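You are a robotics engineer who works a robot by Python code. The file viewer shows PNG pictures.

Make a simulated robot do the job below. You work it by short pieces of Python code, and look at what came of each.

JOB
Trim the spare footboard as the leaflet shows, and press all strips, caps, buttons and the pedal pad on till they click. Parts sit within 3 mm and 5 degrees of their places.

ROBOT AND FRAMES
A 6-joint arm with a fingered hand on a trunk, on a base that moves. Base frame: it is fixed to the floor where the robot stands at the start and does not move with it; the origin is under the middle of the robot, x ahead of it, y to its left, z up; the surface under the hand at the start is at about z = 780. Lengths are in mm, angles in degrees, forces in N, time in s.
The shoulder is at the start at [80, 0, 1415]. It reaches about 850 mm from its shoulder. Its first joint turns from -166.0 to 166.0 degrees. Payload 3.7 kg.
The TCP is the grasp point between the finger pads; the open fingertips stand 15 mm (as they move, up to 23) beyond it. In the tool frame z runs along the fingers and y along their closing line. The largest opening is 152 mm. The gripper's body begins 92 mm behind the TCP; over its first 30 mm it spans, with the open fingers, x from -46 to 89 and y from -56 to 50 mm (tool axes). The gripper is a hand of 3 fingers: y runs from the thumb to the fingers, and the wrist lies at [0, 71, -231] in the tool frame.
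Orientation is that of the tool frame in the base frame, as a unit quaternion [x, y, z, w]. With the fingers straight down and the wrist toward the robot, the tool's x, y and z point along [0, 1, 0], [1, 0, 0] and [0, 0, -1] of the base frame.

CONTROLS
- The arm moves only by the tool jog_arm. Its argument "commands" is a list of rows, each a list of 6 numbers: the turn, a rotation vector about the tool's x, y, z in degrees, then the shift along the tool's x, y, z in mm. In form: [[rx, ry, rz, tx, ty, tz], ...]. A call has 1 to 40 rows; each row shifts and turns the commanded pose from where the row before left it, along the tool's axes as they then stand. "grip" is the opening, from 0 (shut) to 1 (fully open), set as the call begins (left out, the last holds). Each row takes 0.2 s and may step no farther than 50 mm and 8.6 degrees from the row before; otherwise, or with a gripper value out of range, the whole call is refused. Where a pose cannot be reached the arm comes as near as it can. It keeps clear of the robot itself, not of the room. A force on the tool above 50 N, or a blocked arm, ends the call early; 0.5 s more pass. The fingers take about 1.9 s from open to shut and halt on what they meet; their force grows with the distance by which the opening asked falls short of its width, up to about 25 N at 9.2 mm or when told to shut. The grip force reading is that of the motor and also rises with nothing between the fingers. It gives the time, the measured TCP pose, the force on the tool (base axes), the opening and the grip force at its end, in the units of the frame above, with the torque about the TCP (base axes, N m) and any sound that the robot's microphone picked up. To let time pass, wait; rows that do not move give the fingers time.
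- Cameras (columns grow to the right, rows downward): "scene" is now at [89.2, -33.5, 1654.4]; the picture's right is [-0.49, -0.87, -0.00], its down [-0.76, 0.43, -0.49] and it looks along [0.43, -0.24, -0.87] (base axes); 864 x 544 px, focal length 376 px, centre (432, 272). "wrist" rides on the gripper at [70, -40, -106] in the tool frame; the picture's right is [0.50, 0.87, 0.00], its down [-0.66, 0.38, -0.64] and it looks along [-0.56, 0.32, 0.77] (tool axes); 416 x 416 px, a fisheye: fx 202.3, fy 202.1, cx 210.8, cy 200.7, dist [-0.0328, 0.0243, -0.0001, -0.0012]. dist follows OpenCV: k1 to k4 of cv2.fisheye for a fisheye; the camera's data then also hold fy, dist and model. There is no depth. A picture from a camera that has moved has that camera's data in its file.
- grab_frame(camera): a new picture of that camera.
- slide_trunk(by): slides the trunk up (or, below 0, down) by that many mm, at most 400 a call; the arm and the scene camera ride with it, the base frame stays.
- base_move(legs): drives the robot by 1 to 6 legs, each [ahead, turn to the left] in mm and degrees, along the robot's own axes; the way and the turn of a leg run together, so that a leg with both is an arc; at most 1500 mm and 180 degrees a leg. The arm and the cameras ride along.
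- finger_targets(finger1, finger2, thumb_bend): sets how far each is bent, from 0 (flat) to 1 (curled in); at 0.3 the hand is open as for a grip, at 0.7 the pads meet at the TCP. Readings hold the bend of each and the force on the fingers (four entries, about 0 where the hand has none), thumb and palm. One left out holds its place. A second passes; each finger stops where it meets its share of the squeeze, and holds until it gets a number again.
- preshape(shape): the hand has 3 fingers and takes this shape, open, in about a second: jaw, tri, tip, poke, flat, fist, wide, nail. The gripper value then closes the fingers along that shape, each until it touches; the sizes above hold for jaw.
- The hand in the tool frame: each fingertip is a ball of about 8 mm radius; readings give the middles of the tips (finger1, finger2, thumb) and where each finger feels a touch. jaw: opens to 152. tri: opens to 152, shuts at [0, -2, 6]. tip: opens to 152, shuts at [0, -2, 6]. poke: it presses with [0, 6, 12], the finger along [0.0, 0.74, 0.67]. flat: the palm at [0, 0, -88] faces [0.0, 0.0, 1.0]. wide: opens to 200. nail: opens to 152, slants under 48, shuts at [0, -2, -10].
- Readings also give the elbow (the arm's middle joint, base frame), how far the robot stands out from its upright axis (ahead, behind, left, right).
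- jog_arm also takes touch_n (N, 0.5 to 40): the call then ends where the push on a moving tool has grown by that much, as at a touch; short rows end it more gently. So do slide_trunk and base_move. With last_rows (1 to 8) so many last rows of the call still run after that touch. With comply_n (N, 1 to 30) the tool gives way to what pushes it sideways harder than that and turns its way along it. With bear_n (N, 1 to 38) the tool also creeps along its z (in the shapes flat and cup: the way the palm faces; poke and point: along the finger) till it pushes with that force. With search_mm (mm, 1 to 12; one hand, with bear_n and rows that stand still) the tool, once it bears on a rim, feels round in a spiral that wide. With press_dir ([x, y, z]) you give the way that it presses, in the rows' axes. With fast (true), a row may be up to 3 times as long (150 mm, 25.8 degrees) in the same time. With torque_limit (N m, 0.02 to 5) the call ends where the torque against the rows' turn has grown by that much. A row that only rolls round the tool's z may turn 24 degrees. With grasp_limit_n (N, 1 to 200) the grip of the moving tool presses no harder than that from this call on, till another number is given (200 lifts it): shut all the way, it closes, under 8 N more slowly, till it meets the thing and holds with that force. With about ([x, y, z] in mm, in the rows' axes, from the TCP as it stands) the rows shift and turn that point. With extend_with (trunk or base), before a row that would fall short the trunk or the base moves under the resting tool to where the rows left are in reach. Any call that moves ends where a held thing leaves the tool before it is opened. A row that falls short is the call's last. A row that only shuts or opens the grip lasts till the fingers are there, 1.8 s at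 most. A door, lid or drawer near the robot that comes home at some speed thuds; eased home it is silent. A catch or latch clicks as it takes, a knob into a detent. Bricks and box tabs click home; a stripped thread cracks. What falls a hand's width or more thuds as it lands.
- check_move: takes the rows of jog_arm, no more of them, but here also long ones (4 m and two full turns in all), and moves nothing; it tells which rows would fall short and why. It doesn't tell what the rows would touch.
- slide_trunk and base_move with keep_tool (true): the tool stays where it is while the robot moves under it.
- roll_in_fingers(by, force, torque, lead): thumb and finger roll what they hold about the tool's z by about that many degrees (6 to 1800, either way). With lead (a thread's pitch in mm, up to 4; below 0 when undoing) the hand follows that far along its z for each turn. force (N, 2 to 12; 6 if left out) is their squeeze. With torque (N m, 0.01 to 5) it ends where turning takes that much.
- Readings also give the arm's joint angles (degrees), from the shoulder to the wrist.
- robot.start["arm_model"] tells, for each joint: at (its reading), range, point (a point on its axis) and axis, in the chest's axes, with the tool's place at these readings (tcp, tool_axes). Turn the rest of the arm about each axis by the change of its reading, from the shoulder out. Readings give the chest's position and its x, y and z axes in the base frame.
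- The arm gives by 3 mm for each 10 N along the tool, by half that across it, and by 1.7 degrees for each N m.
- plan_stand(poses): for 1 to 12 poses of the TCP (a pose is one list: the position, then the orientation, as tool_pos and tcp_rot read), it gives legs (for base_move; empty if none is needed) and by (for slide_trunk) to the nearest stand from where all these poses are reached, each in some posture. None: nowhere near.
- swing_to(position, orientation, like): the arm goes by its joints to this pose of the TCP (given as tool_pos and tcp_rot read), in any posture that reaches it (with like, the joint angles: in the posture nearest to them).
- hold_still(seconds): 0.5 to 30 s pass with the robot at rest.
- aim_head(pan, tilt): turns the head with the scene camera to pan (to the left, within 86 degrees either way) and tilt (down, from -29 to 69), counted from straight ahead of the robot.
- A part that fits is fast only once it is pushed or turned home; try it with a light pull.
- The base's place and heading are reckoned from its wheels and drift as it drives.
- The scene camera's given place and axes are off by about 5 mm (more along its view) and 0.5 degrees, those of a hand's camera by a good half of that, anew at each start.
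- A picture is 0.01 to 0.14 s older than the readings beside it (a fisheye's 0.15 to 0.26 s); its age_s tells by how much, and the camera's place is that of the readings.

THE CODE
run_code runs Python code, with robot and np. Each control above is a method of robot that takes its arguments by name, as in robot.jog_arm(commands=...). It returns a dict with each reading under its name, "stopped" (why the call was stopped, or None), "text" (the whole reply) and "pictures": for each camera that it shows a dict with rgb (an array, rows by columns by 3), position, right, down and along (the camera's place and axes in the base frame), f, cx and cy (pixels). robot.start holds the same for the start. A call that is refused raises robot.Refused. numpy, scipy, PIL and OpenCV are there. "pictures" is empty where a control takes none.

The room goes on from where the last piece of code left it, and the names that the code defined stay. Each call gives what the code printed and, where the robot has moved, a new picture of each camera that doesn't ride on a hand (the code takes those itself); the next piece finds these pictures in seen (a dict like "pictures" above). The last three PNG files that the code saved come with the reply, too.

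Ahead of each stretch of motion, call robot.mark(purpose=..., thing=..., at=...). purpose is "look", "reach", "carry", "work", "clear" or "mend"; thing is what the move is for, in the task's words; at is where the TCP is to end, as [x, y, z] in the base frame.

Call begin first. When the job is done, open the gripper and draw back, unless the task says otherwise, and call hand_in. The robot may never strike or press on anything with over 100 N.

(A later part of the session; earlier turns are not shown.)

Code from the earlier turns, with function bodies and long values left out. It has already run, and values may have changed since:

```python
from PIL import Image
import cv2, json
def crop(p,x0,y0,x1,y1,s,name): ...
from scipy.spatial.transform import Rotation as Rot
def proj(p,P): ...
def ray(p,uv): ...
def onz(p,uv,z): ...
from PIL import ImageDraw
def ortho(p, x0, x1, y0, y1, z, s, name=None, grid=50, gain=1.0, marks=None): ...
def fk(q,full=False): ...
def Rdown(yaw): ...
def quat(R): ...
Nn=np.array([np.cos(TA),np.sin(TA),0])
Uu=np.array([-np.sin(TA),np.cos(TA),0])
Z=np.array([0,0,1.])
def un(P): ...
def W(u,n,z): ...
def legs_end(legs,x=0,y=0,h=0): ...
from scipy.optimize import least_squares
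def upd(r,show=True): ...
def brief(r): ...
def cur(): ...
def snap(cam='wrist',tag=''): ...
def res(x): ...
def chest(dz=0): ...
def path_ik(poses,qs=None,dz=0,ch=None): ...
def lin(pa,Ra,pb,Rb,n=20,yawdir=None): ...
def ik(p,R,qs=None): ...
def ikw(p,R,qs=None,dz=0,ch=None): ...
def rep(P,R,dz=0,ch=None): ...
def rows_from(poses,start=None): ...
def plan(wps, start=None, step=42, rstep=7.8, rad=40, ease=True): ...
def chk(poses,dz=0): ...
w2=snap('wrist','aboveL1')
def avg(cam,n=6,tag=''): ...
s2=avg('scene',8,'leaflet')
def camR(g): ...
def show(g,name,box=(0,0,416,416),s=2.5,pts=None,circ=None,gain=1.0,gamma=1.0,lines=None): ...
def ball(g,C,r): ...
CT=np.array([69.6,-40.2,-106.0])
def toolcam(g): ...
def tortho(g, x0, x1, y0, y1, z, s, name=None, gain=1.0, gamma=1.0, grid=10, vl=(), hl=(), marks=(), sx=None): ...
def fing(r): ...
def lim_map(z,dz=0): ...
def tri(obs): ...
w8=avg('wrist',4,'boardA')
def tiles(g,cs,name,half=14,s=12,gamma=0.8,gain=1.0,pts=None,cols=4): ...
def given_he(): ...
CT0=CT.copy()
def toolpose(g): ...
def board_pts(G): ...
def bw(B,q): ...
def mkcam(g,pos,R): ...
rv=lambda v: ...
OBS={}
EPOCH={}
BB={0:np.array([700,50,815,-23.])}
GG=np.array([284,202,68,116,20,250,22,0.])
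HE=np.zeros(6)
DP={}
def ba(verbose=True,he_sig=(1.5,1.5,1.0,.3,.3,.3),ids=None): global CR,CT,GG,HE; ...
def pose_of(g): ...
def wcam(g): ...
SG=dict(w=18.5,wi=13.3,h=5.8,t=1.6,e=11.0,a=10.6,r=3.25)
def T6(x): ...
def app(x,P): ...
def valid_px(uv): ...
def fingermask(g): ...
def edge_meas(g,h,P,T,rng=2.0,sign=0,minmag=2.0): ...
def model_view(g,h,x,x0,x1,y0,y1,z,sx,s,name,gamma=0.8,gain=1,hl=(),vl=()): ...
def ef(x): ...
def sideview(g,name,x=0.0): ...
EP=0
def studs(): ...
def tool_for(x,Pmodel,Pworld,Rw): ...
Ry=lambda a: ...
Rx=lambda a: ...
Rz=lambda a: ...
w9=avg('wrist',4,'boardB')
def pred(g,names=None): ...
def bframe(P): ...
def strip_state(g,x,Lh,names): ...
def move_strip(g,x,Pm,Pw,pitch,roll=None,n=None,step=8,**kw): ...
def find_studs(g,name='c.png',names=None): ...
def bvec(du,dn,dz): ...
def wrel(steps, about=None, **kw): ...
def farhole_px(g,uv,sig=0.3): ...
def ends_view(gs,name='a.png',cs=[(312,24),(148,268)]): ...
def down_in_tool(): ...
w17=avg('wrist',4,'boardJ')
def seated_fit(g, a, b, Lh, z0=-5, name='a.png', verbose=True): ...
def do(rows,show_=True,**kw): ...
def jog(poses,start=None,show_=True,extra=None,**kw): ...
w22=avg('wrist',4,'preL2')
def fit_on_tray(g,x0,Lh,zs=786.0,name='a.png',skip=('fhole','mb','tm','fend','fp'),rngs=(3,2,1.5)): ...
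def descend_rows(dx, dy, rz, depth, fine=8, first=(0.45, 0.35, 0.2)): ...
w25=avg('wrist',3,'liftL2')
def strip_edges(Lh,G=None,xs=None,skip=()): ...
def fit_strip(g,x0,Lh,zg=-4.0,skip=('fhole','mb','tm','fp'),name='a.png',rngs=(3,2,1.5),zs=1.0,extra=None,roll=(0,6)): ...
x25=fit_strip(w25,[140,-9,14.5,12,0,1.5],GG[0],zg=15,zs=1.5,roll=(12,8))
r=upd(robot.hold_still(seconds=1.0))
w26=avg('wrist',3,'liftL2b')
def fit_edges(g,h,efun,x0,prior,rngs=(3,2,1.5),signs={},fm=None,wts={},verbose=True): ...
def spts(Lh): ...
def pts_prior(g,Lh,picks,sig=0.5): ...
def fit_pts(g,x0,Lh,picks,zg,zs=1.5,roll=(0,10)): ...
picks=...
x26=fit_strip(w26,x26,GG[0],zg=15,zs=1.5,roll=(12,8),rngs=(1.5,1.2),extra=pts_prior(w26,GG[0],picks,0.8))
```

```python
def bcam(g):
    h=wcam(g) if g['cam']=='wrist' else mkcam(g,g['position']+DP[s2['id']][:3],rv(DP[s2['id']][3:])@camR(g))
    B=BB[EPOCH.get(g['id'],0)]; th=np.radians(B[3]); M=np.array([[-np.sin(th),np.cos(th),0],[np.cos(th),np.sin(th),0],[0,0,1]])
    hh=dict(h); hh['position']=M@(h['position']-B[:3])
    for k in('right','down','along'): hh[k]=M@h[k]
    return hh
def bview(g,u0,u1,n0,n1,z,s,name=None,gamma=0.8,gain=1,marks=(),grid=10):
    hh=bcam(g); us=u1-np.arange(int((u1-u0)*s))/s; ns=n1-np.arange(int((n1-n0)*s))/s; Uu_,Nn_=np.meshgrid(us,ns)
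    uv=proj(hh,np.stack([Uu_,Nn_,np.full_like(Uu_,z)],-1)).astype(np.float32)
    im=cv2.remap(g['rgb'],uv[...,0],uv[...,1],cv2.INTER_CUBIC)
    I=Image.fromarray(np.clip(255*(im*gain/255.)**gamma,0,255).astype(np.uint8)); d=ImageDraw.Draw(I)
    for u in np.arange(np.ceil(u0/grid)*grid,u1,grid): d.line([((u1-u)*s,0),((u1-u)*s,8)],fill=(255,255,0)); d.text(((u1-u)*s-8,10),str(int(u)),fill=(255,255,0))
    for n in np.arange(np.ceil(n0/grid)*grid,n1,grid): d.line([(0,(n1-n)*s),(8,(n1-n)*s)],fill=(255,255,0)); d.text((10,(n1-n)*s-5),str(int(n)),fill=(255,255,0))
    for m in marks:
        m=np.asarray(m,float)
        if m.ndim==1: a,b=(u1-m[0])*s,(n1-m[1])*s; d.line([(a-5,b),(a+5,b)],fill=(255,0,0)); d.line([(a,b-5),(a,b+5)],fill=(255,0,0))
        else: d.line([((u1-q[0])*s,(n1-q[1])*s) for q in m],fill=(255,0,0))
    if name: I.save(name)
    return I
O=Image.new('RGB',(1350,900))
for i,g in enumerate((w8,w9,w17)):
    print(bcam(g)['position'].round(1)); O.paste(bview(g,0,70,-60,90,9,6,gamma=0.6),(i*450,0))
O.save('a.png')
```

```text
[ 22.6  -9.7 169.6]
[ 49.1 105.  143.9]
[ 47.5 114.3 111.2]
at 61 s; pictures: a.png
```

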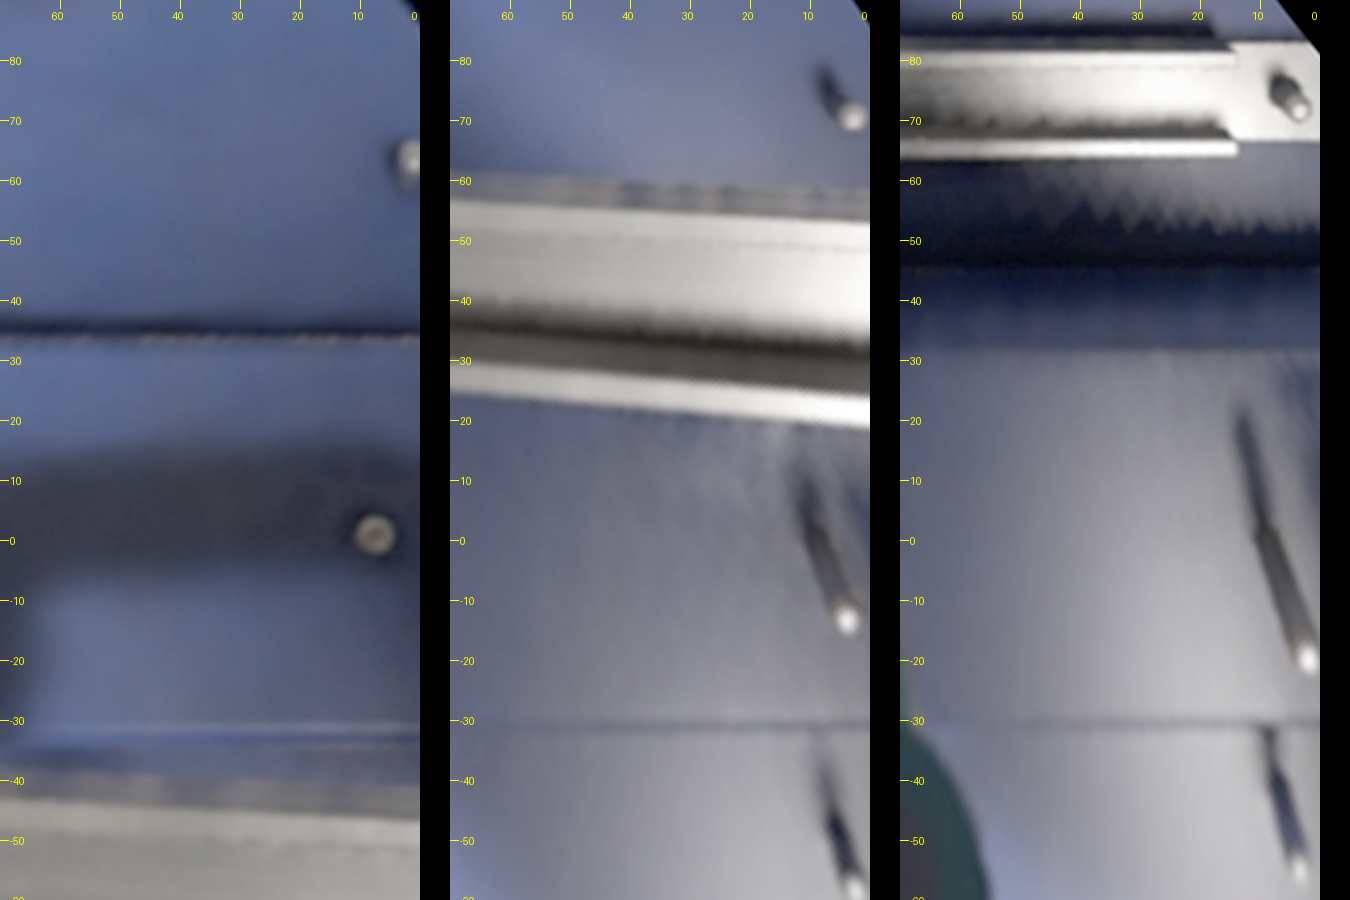

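```python
ST=studs(); Rb=Rdown(BB[EP][3])
def Rs(roll,pitch,yaw=0): return Rdown(BB[EP][3])@Rot.from_euler('xyz',[roll,pitch,yaw],degrees=True).as_matrix()
pT,RT=tool_for(x26,[-GG[0],0,0],ST['NIL']+[0,0,15],Rs(9,2.0)); print(un(pT),pT)
p,R=cur()
ps=plan([(W(-280,620,872),Rdown(-108)),(W(170,640,885),Rdown(-58)),(pT+[0,0,36]-25*Uu+5*Nn,RT),(pT,RT)],step=36,rstep=7,rad=60); chk(ps); print(len(ps))
r=jog(ps); fing(r)
w27=avg('wrist',4,'nearInA')
x27=fit_strip(w27,x26,GG[0],zg=14.5,zs=1,roll=(9,3),rngs=(2.5,1.5,1.2))
find_studs(w27); show(w27,'b.png',gamma=0.8)
```

```text
[467.85344546 533.82473446] [673.68754649 223.60854915 847.83662621]
max err 0.0 J6min -110 J7 -149..-136 J4min 66 elbow zmin 934 (n 393)
25
t 66.2 pos [672.3, 225.1, 847.1] un [468.7 532. ] yaw -21.35 z [-0.0119 -0.0251 -0.9996] F [-0.2, 0.2, -0.3] T [-0.02, 0.02, 0.03] w 21.9 gf 10.2 stop None {'touch': [[9.0, -0.5, 10.9], [-8.4, -0.4, 12.9], [0.1, -18.7, 6.5]], "joints allow a turn about the tool's z of": [40.0, -30.0]}
   tips [[10.3, 6.1, 1.8], [-7.5, 3.3, 5.1], [-0.5, -23.7, 6.9]] ff [5.2, 6.5, 0.0, 0.1, 11.4, 0.1] bend [0.7, 0.7, 0.62]
{'mo': (45, -0.18, 0.49), 'mi': (42, -0.16, 0.76), 'pi': (44, 0.08, 0.31), 'po': (41, 0.03, 0.25), 'tp': (1, 0.15, 0.0), 'fend': (3, -0.04, 0.1), 'wend': (4, 0.02, 0.1)}
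strip pose [142.13  -6.8   11.88   9.29   0.23   2.3 ] near hole [142.1  -6.8  11.9] far hole [-137.5  -18.    13. ] at fingers [  0.  -12.5  12.5]
{'FOL': [12.0, 131.2], 'FIL': [43.2, 203.6], 'CL': [84.6, 214.3], 'NIL': [140.5, 248.9], 'NIR': [303.3, 8.0], 'NOR': [349.0, 54.0]}
at 66 s; pictures: scene, a.png, c.png, b.png
```

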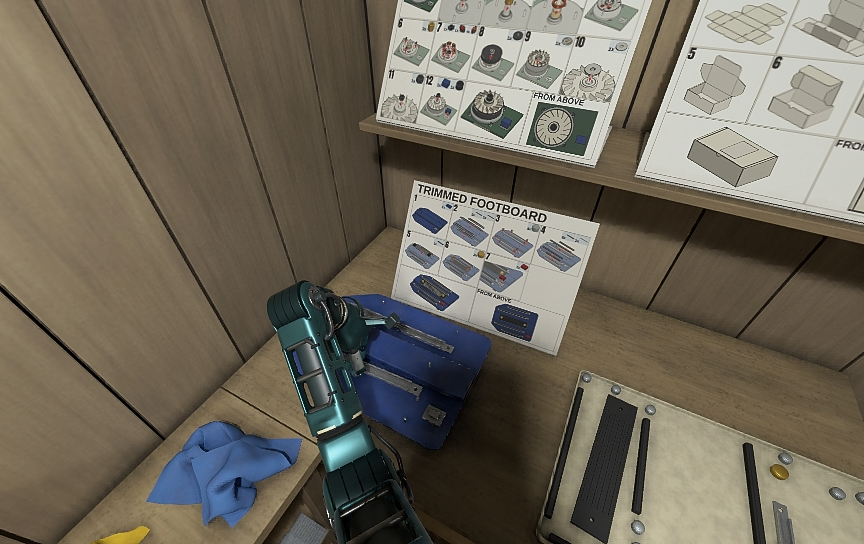

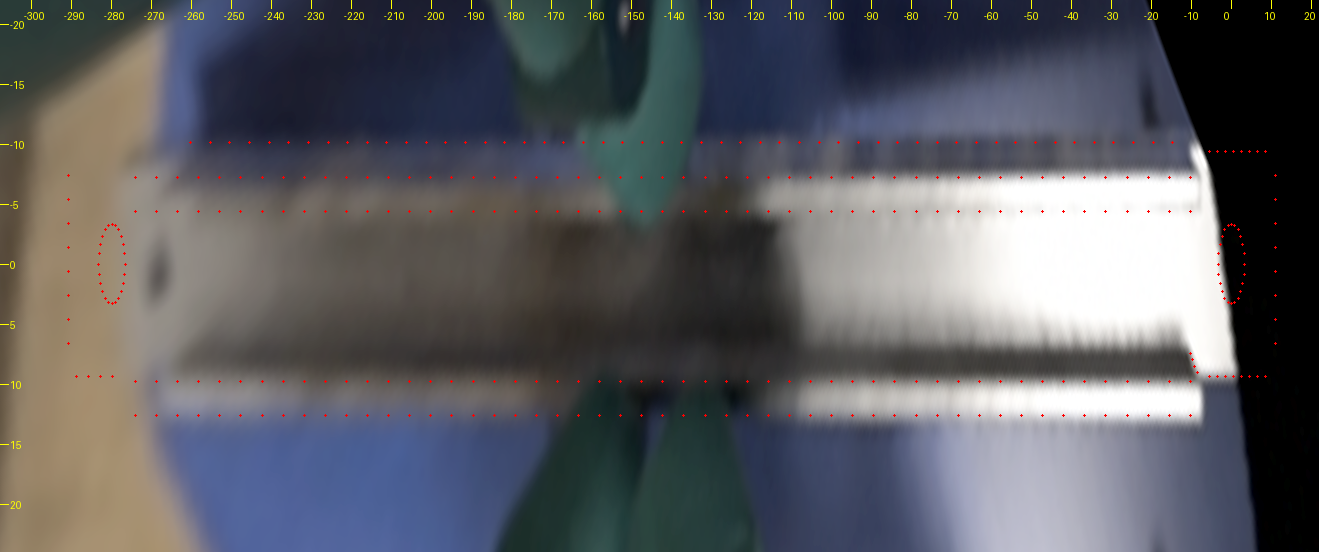

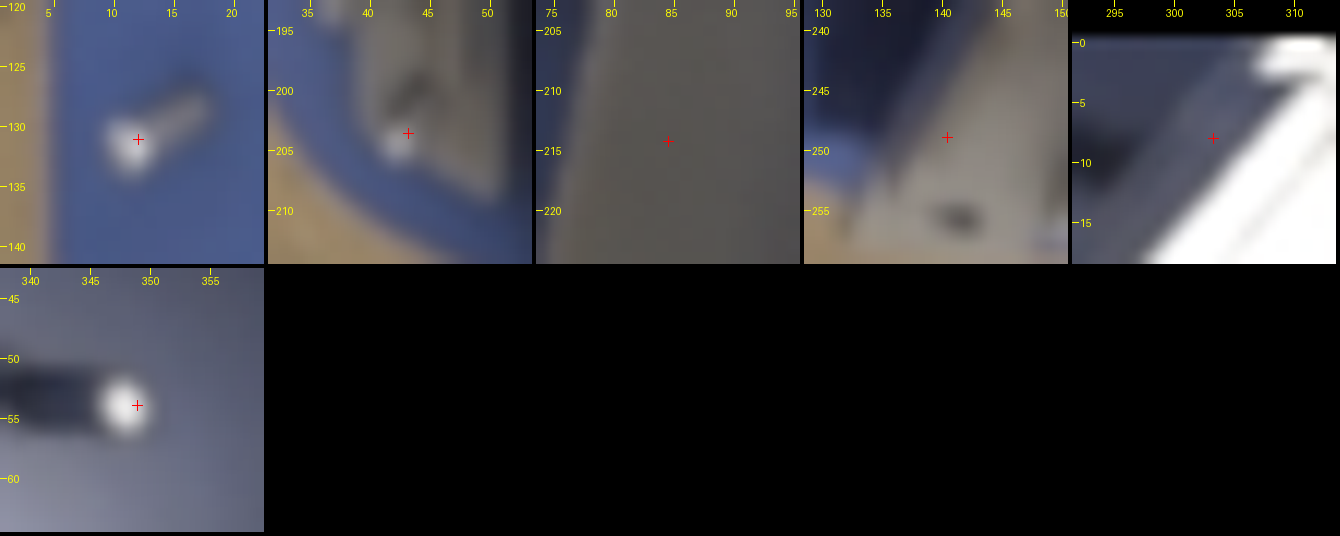

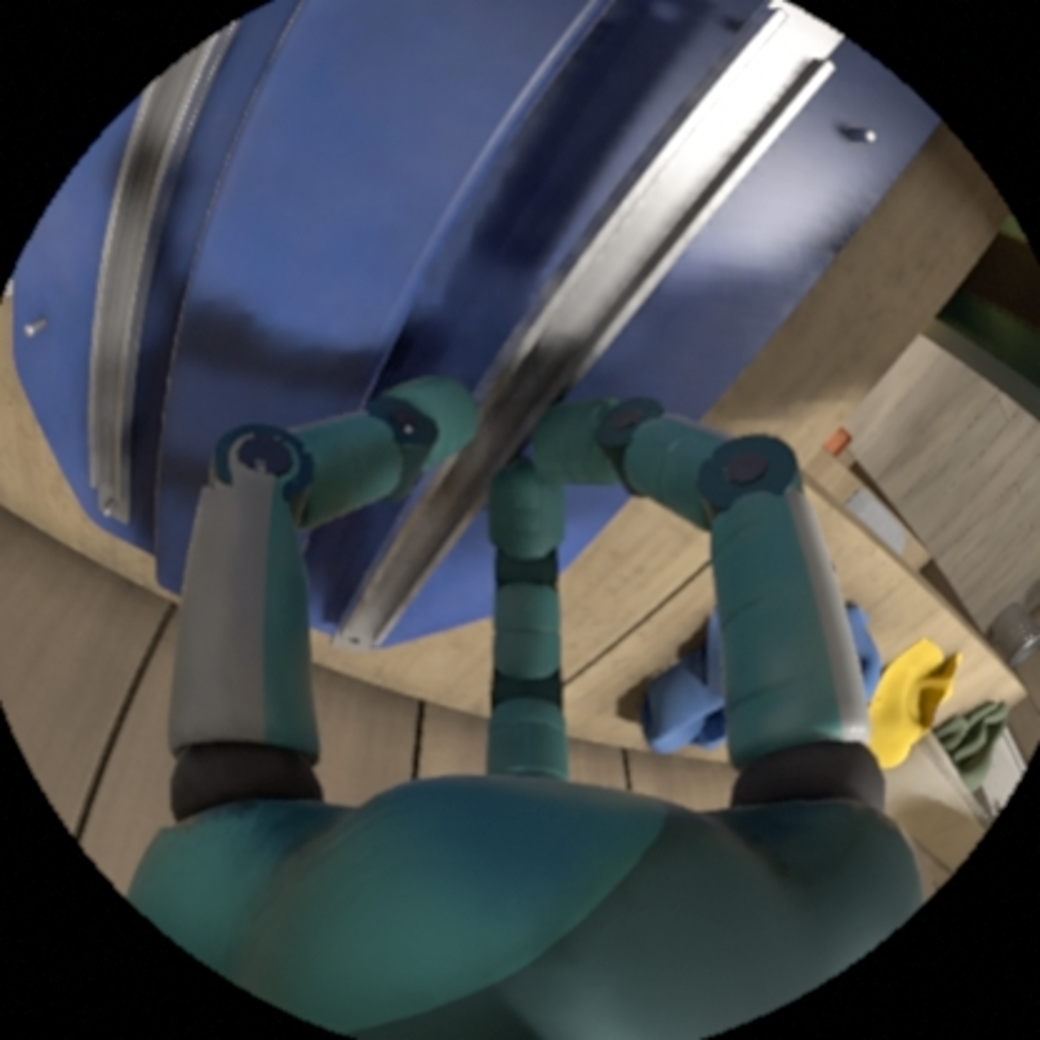

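```python
OBS[w27['id']]={'FOL':(11.9,131.5,.5),'FIL':(42.7,204.0,.5),'NOR':(347.5,53.8,.4)}
ba()
tiles(w27,[(320,17),(141,252)],'a.png',half=20,s=16,gamma=1.0)
```

```text
cost 18.4 HE [-0.33 -0.41 -0.02 -0.18 -0.3   0.13] [1.46 1.43 0.97 0.09 0.1  0.2 ]
G [ 2.7960e+02  1.9856e+02  6.8300e+01  1.1667e+02  8.8100e+00  2.3037e+02
  2.3410e+01 -1.3000e-01] [1.   0.75 0.26 0.43 0.18 1.06 0.25 0.21]
B 0 [693.03  63.31 813.84 -23.03] [327.7 613.9] [1.45 1.5  1.08 0.2 ]
21 boardF [ 0.    0.37 -0.17  0.09 -0.07  0.03] {'CR': [-0.1, -0.0], 'NIL': [0.1, 0.3], 'NIR': [-0.2, -0.1], 'FIL': [0.1, 0.2], 'FIR': [0.6, 0.4]}
22 boardG [ 0.03  0.07  0.09 -0.02  0.02 -0.01] {'CR': [-0.0, 0.1], 'NIL': [0.0, 0.2], 'NIR': [-0.1, 0.1], 'FIL': [0.2, -0.1], 'FIR': [0.0, -0.6]}
25 boardJ [ 0.82 -0.2  -1.78 -0.04 -0.03 -0.02] {'CR': [-0.1, -0.0], 'NIL': [-0.3, 0.0], 'NIR': [0.1, -0.1], 'FIL': [-0.1, -0.1], 'FIR': [-0.1, -0.1], 'FOL': [0.3, -0.0], 'NOL': [-0.3, -0.2], 'NOR': [-0.0, 0.2]}
35 nearInA [-0.5  -0.23  0.22 -0.05  0.05 -0.03] {'FOL': [-0.1, 0.0], 'FIL': [0.2, -0.2], 'NOR': [0.2, -0.0]}
at 66 s; pictures: a.png
```

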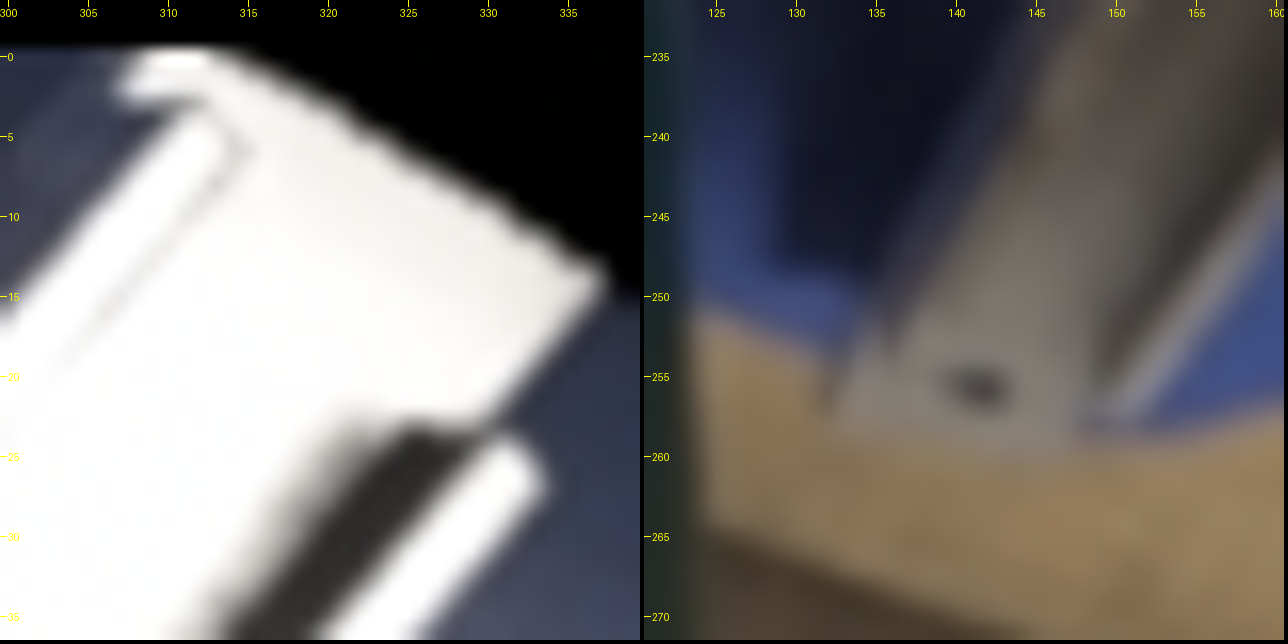

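```python
picks=dict(pto=(333.7,26.7),pti=(330.5,23.2),pbi=(325.0,22.7),mto=(311.8,2.6),mbo=(306.5,2.5),fh=(141.4,255.7),fm=(132.2,258),fp=(146.6,260.6))
x27=fit_pts(w27,x26,GG[0],picks,14.5,zs=1,roll=(10,4))
x27=fit_strip(w27,x27,GG[0],zg=14.5,zs=1.0,roll=(10,4),rngs=(1.5,1.2),extra=pts_prior(w27,GG[0],picks,0.8),skip=('fhole','mb','tm','fp','mi'))
strip_state(w27,x27,GG[0],('NIR','NIL'))
```

```text
pts fit [140.05  -7.97   7.6   10.56   2.75   1.48] [-0.  -0.1  0.4  0.  -0.3 -0.1  0.2 -0.2 -0.3  0.4  0.2 -0.2 -0.1 -0.
 -0.1  0.2]
{'mo': (44, 0.06, 0.2), 'pi': (43, 0.06, 0.14), 'po': (41, -0.17, 0.32), 'tp': (1, 0.08, 0.0), 'fend': (8, -0.02, 0.28), 'wend': (4, 0.03, 0.31)}
strip pose [139.95  -8.12   7.35  10.36   2.75   1.58] near hole [139.9  -8.1   7.4] far hole [-139.2  -15.8   20.8] at fingers [  0.  -12.   14.1]
near hole - stud (u,n,z) [ 1.07 -3.07 30.52]  far hole - stud [ 0.23 -3.36  8.77]
world roll,pitch,yaw [10.32  4.46 -0.06]
at 66 s; pictures: a.png
```

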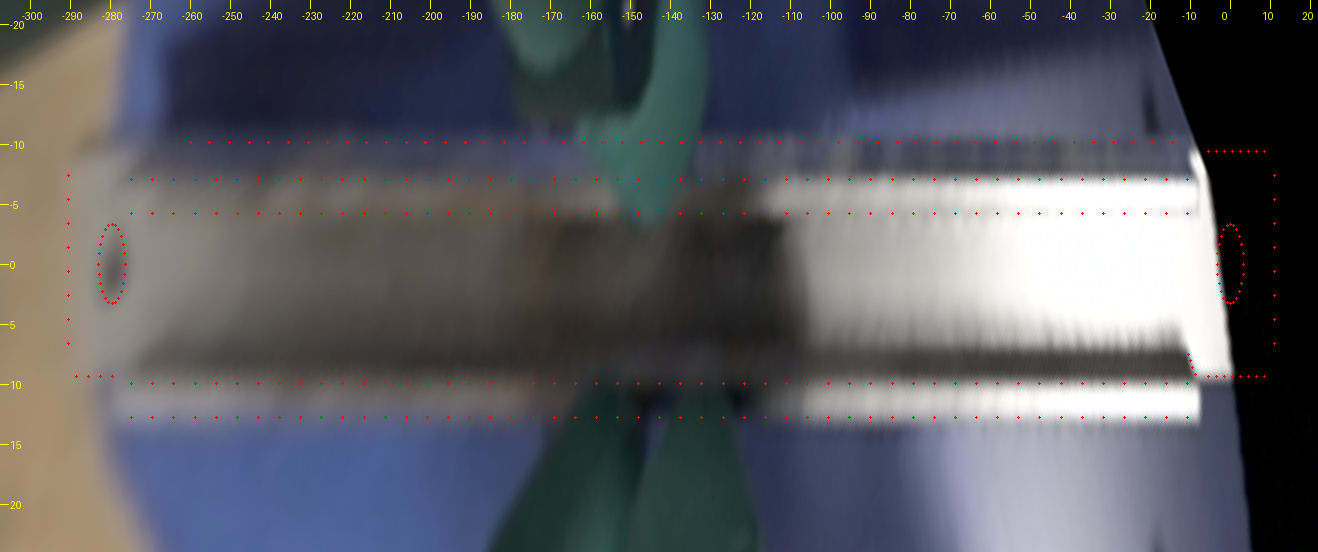

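```python
r=wrel([(-0.2,1.8,-0.3),(-0.3,1.2,-1),(0,0,-2),(0,0,-2.5),(0,0,-2.5),(0,0,-2.5),(0,0,-1.5)]); fing(r)
w28=avg('wrist',4,'nearInB')
find_studs(w28)
tiles(w28,[(318,17),(141,255)],'a.png',half=20,s=16,gamma=1.0)
```

```text
t 68.1 pos [675.0, 223.1, 835.1] un [467.9 535.2] yaw -21.35 z [-0.0119 -0.0251 -0.9996] F [0.2, 0.0, -1.1] T [-0.01, -0.01, -0.01] w 22.4 gf 10.3 stop None {'touch': [[9.0, -0.1, 10.6], [-8.3, -1.7, 12.3], [-0.4, -19.3, 7.3]], "joints allow a turn about the tool's z of": [40.0, -30.0]}
   tips [[10.3, 6.1, 1.8], [-8.2, 6.1, 4.7], [-0.5, -23.7, 6.9]] ff [5.3, 6.4, 0.0, 0.0, 11.5, 0.0] bend [0.7, 0.7, 0.62]
{'FOL': [6.3, 137.8], 'FIL': [40.3, 211.5], 'CL': [82.2, 225.1], 'NIL': [140.5, 257.9], 'NIR': [313.1, 9.1], 'NOR': [359.4, 59.0]}
at 68 s; pictures: scene, c.png, a.png
```

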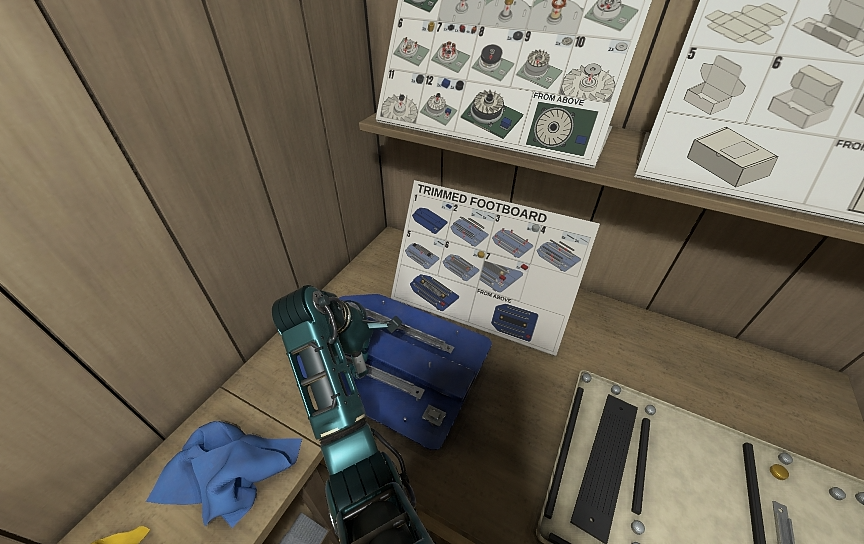

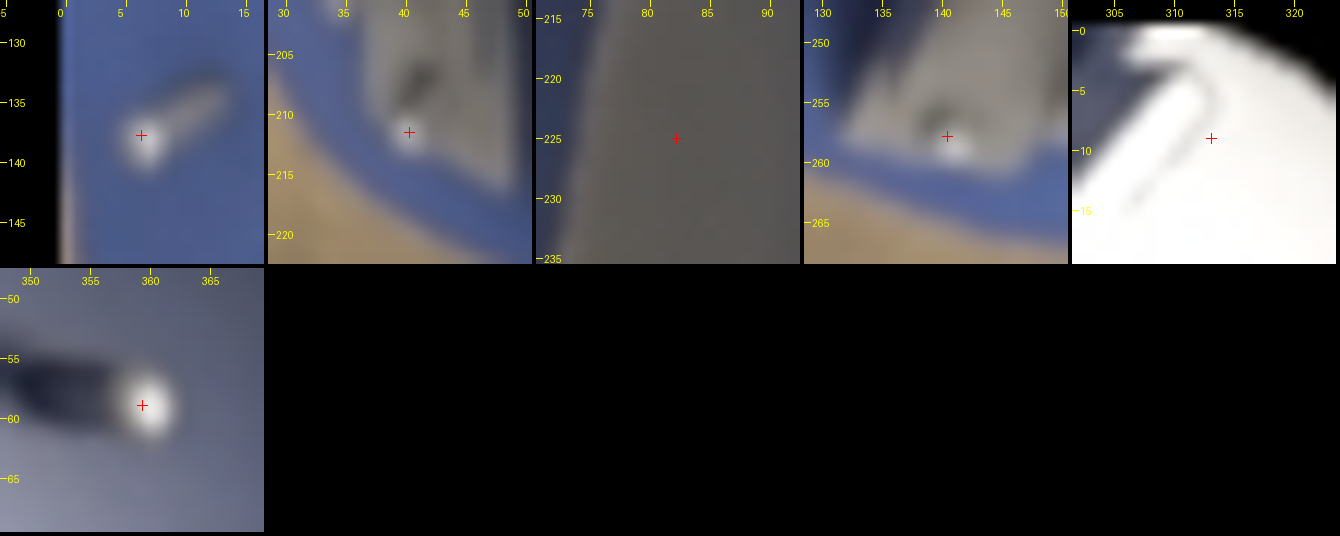

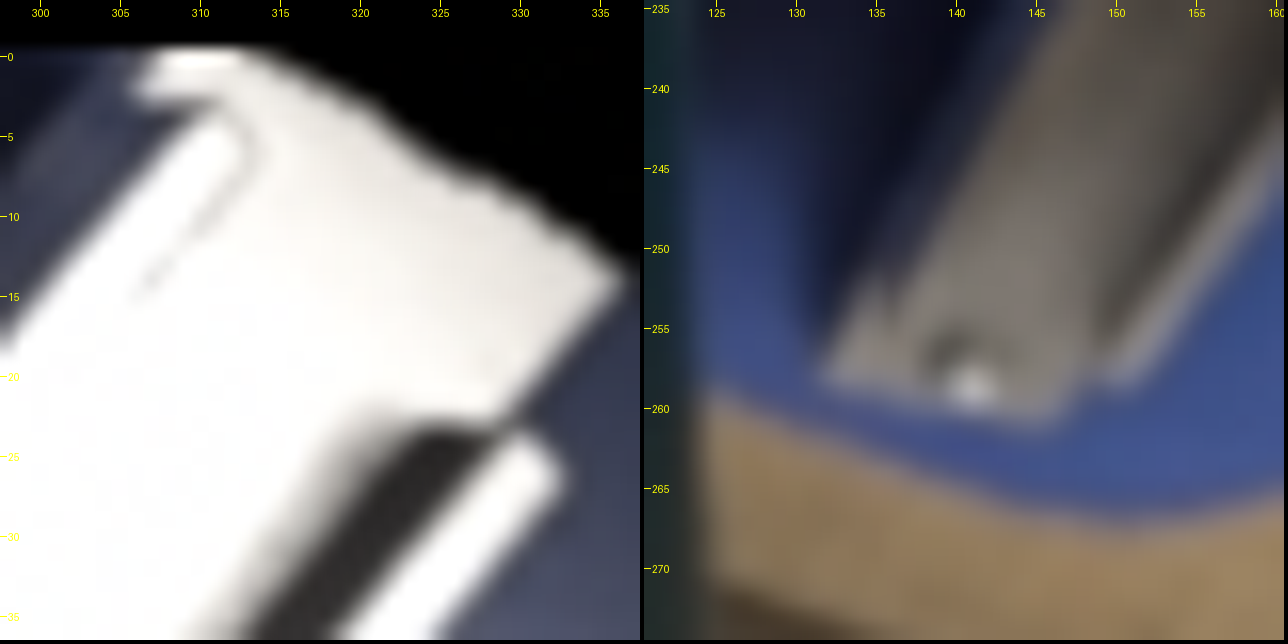

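```python
OBS[w28['id']]={'FOL':(6.8,138.1,.5),'FIL':(40.3,211.3,.5),'NOR':(359.6,58.8,.4),'NIL':(140.6,258.0,.5)}
ba(False)
picks=dict(pto=(332.9,26.7),pti=(329.7,23.2),pbi=(324.2,22.7),mto=(311.0,2.6),mbo=(305.6,2.5),fm=(131.6,258.4),fp=(146.2,261.3))
x28=fit_strip(w28,x27,GG[0],zg=14.3,zs=0.7,roll=(10,3),rngs=(1.5,1.2),extra=pts_prior(w28,GG[0],picks,0.8),skip=('fhole','mb','tm','fp','mi'))
a,b=strip_state(w28,x28,GG[0],('NIR','NIL'))
```

```text
{'mo': (45, 0.08, 0.15), 'pi': (46, 0.07, 0.12), 'po': (41, -0.17, 0.27), 'tp': (1, 0.2, 0.0), 'fend': (8, 0.02, 0.2), 'wend': (4, 0.02, 0.25)}
strip pose [139.98  -8.33   8.12  10.27   2.46   1.5 ] near hole [140.   -8.3   8.1] far hole [-139.3  -15.7   20.1] at fingers [  0.  -12.   14.1]
near hole - stud (u,n,z) [ 0.32  0.87 18.  ]  far hole - stud [-0.39  0.07 -1.94]
world roll,pitch,yaw [10.29  4.09 -0.16]
at 68 s; pictures: a.png
```

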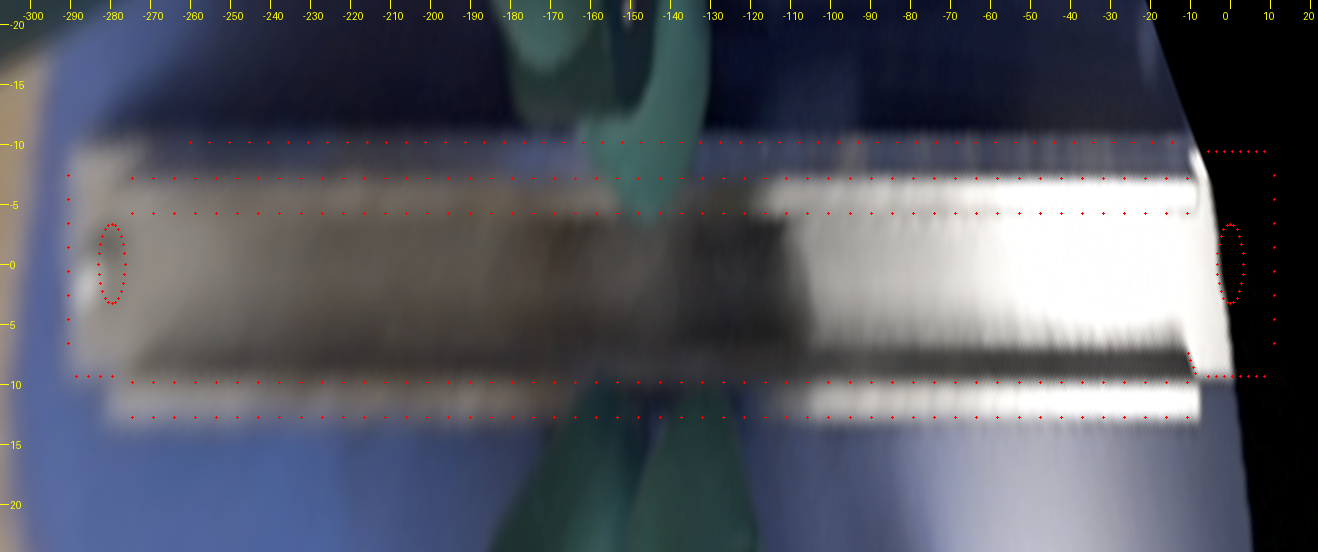

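```python
rows=[[0,-0.5,0,0,0.3,2],[0,-0.5,0,0.1,0.2,2],[0,-0.5,0,0.1,0,2]]+[[0,0,0,0,0,1.5]]*8
r=do(rows,about=[0,-12,14],touch_n=3); fing(r)
w29=avg('wrist',4,'nearInC')
tiles(w29,[(312,17),(141,262)],'a.png',half=20,s=16,gamma=1.0); show(w29,'b.png',gamma=0.8)
```

```text
t 70.4 pos [674.0, 221.0, 822.4] un [465.6 535.1] yaw -21.44 z [-0.0055 -0.0062 -1.    ] F [-0.2, -0.3, -0.7] T [0.06, 0.01, -0.04] w 22.2 gf 10.0 stop stopped in row 9: the force on the tool changed by as much as was asked; the commanded pose now lies on the row's line, as far along as the tool got {'touch': [[10.4, -0.3, 11.1], [-8.8, -1.6, 12.4], [0.1, -19.4, 7.0]], "joints allow a turn about the tool's z of": [50.0, -30.0], 'stopped in row 9': "the force on the tool changed by as much as was asked; the commanded pose now lies on the row's line, as far along as the tool got"}
   tips [[10.3, 6.1, 1.8], [-8.2, 6.1, 4.7], [-0.5, -23.7, 6.9]] ff [5.7, 6.2, 0.0, 0.0, 11.5, 0.1] bend [0.7, 0.7, 0.62]
at 70 s; pictures: scene, a.png, b.png
```

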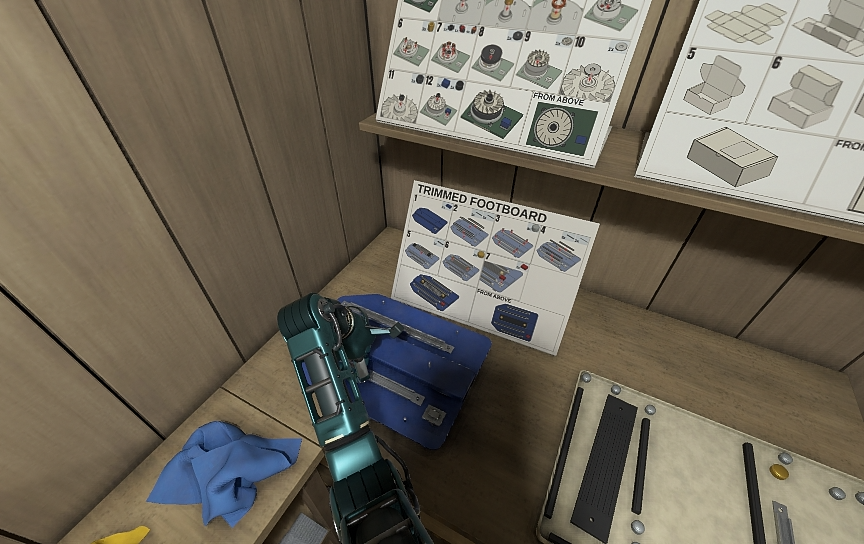

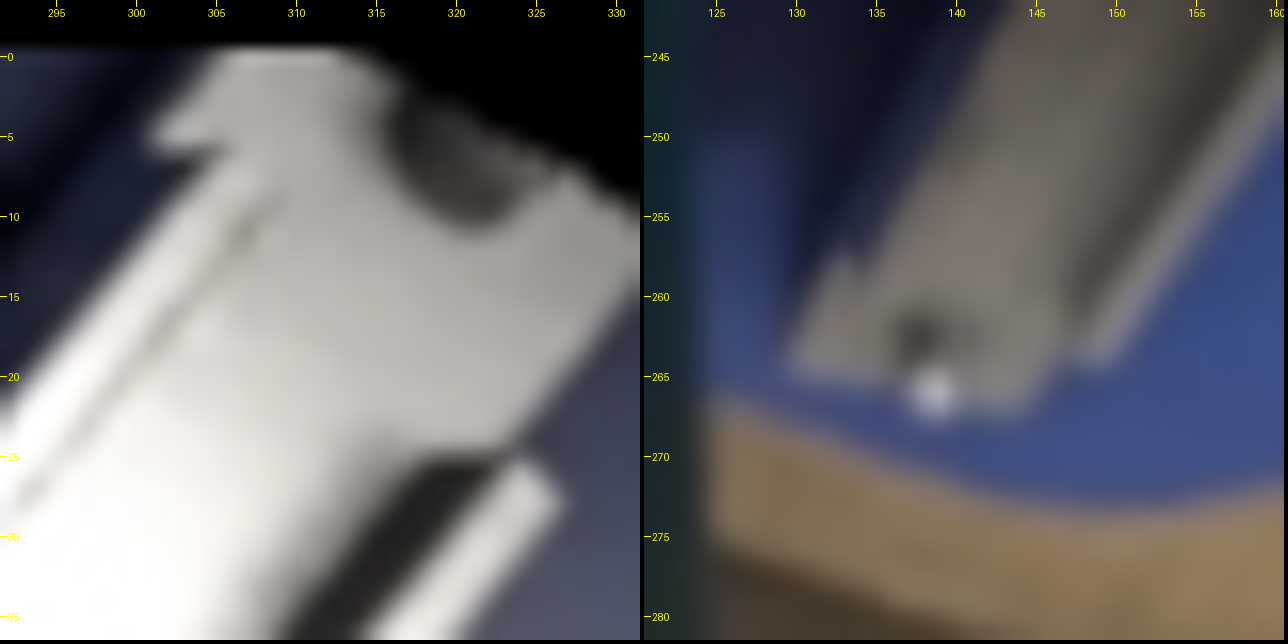

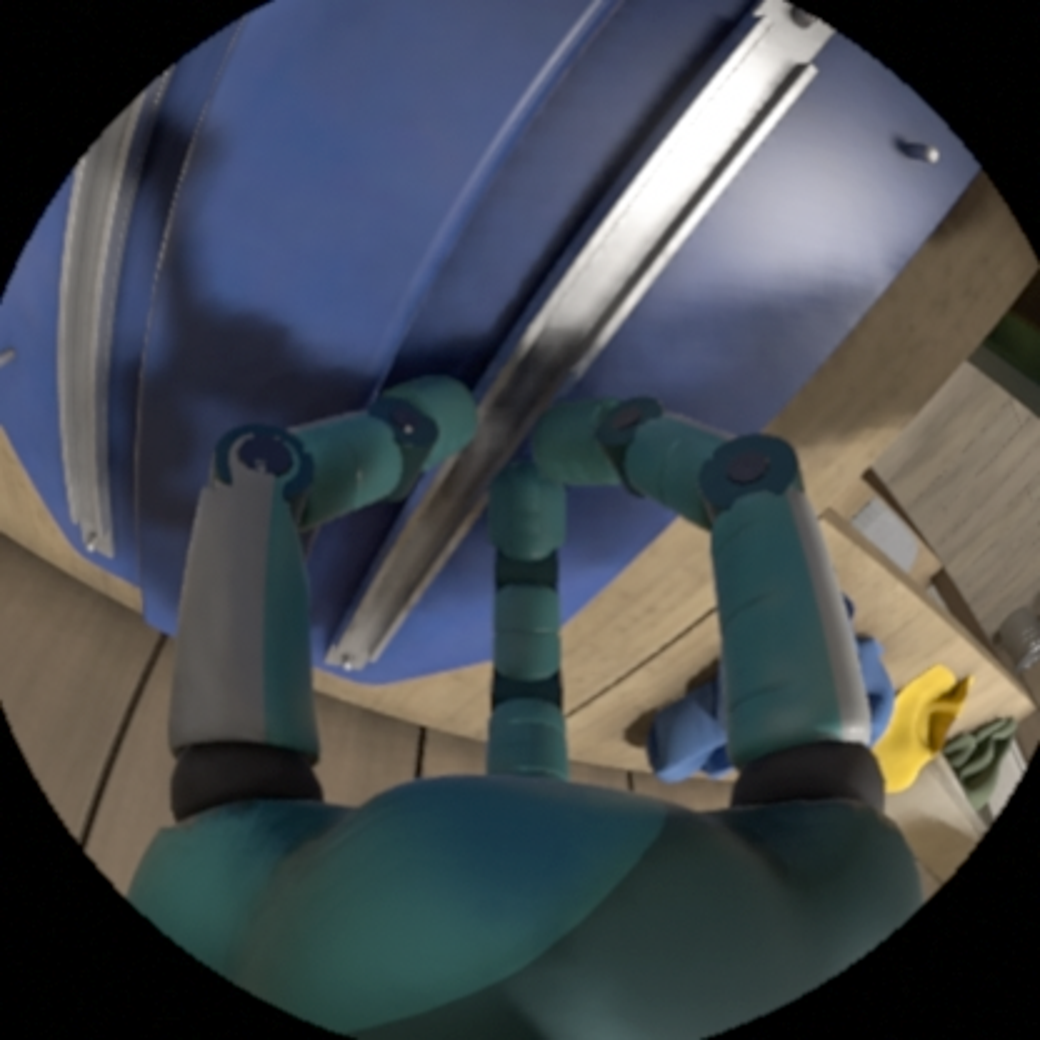

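```python
def uview(g,u0,u1,n0,n1,z,s,name=None,gamma=0.8,gain=1,marks=(),grid=20,h=None):
    h=h or (wcam(g) if g['cam']=='wrist' else g)
    us=u1-np.arange(int((u1-u0)*s))/s; ns=n1-np.arange(int((n1-n0)*s))/s; A_,B_=np.meshgrid(us,ns)
    uv=proj(h,A_[...,None]*Uu+B_[...,None]*Nn+z*Z).astype(np.float32)
    im=cv2.remap(g['rgb'],uv[...,0],uv[...,1],cv2.INTER_CUBIC)
    I=Image.fromarray(np.clip(255*(im*gain/255.)**gamma,0,255).astype(np.uint8)); d=ImageDraw.Draw(I)
    for u in np.arange(np.ceil(u0/grid)*grid,u1,grid):
        d.line([((u1-u)*s,0),((u1-u)*s,8)],fill=(255,255,0)); d.text(((u1-u)*s-8,10),str(int(u)),fill=(255,255,0))
        for n in np.arange(np.ceil(n0/grid)*grid,n1,grid): d.point(((u1-u)*s,(n1-n)*s),fill=(255,0,255))
    for n in np.arange(np.ceil(n0/grid)*grid,n1,grid): d.line([(0,(n1-n)*s),(8,(n1-n)*s)],fill=(255,255,0)); d.text((10,(n1-n)*s-5),str(int(n)),fill=(255,255,0))
    for m in marks:
        m=np.asarray(m,float)
        if m.ndim==1: a,b=(u1-m[0])*s,(n1-m[1])*s; d.line([(a-5,b),(a+5,b)],fill=(255,0,0)); d.line([(a,b-5),(a,b+5)],fill=(255,0,0))
        else: d.line([((u1-q[0])*s,(n1-q[1])*s) for q in m],fill=(255,0,0))
    if name: I.save(name)
    return I
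uview(w2,-450,90,420,800,788,2.5,'a.png',grid=20)
uview(w22,-450,-180,420,800,788,2.5,'b.png',grid=20)
```

```text
at 70 s; pictures: a.png, b.png
```

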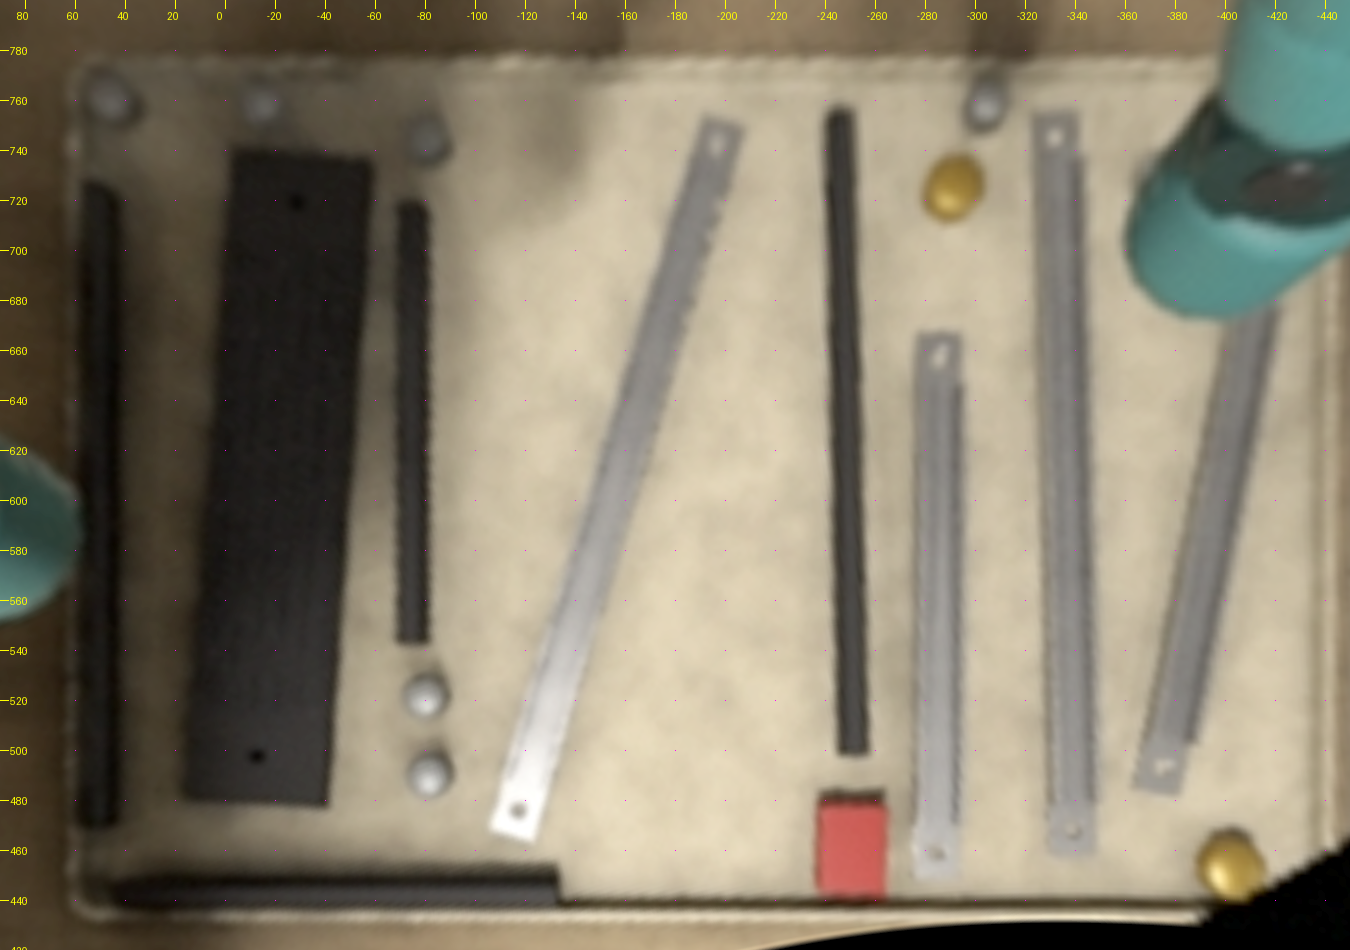

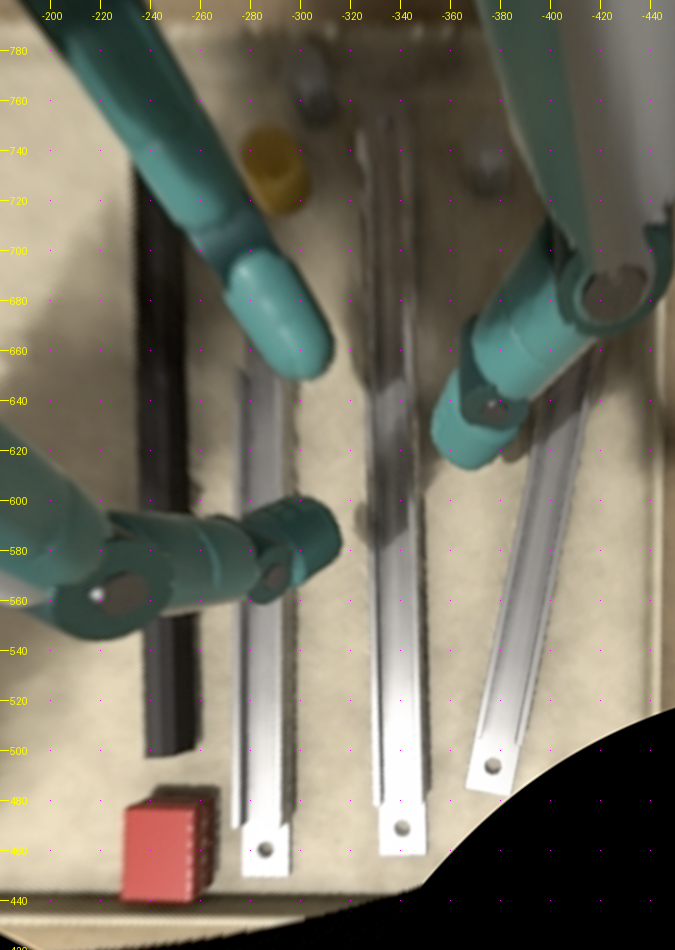

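```python
# finger contacts show the camera sits about 1 mm further along +y
CT0=CT0+np.array([0,0.8,0]); ba(False,he_sig=(1.5,0.5,1.0,.3,.3,.3)); print(HE.round(2),CT.round(2))
HES=(1.5,0.5,1.0,.3,.3,.3)
robot.mark(purpose='clear',thing='second long metal strip',at=W(440,550,880).round().tolist())
r=do([[0,0,0,0,0,0]],grip=0.265); fing(r)
yaw=-23-90+0.3; Rg=Rdown(yaw); Pg=W(-285.5,559,0)+Rg[:,1]*6
robot.mark(purpose='reach',thing='short metal strip',at=(Pg+[0,0,800]).round().tolist())
p,R=cur()
ps=plan([(p+[0,0,55],R),(W(170,640,888),Rdown(-58)),(Pg+[0,0,872]+50*Uu+20*Nn,Rdown(yaw+5)),(Pg+[0,0,826],Rg)],step=45,rstep=8,rad=55); chk(ps); print(len(ps))
r=jog(ps,grip=0.25); fing(r)
w30=avg('wrist',4,'preS1'); show(w30,'b.png')
p,R=pose_of(w30); hw=R.T@(W(-285.5,460,786)-p); print(hw)
x30=fit_on_tray(w30,[*hw,0,0,0],GG[1])
```

```text
[-0.31 -0.06 -0.01 -0.15 -0.29  0.12] [  69.29  -39.46 -106.01]
t 71.8 pos [674.1, 221.1, 822.3] un [465.7 535.2] yaw -21.35 z [-0.0044 -0.0078 -1.    ] F [0.0, 0.1, -0.2] T [0.07, -0.02, -0.06] w 40.2 gf 0.0 stop None {'mean force': [-0.2, 0.03, 0.17], "joints allow a turn about the tool's z of": [50.0, -30.0]}
   tips [[24.1, 14.1, 5.8], [-23.5, 13.4, 6.7], [0.4, -29.6, 6.3]] ff [0.0, 0.0, 0.0, 0.0, 0.0, 0.0] bend [0.6, 0.6, 0.59]
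max err 0.0 J6min -111 J7 -149..-138 J4min 85 elbow zmin 929 (n 385)
20
t 76.4 pos [405.4, -475.6, 822.7] un [-280.7  558.4] yaw -112.96 z [ 0.0032  0.0055 -1.    ] F [-0.1, 0.0, 0.3] T [-0.04, 0.01, -0.02] w 38.1 gf 0.2 stop None {"joints allow a turn about the tool's z of": [60.0, -30.0]}
   tips [[22.8, 12.7, 6.1], [-23.5, 13.4, 6.7], [0.3, -27.2, 6.3]] ff [0.1, 0.1, 0.0, 0.0, 0.1, 0.0] bend [0.6, 0.6, 0.6]
[98.61761165 -5.29030535 36.91505752]
{'mo': (25, 0.2, 0.37), 'mi': (31, 0.09, 0.53), 'pi': (30, -0.15, 0.38), 'po': (35, -0.17, 0.32), 'tp': (8, -0.0, 0.06), 'end': (8, -0.05, 0.06), 'wend': (4, 0.19, 0.14), 'hole': (24, 0.0, 0.14)}
pose [98.55 -3.58 36.48  0.24 -0.11  0.35] centre [-0.7 -4.2 36.3] world z 786.4
at 76 s; pictures: scene, b.png, a.png
```

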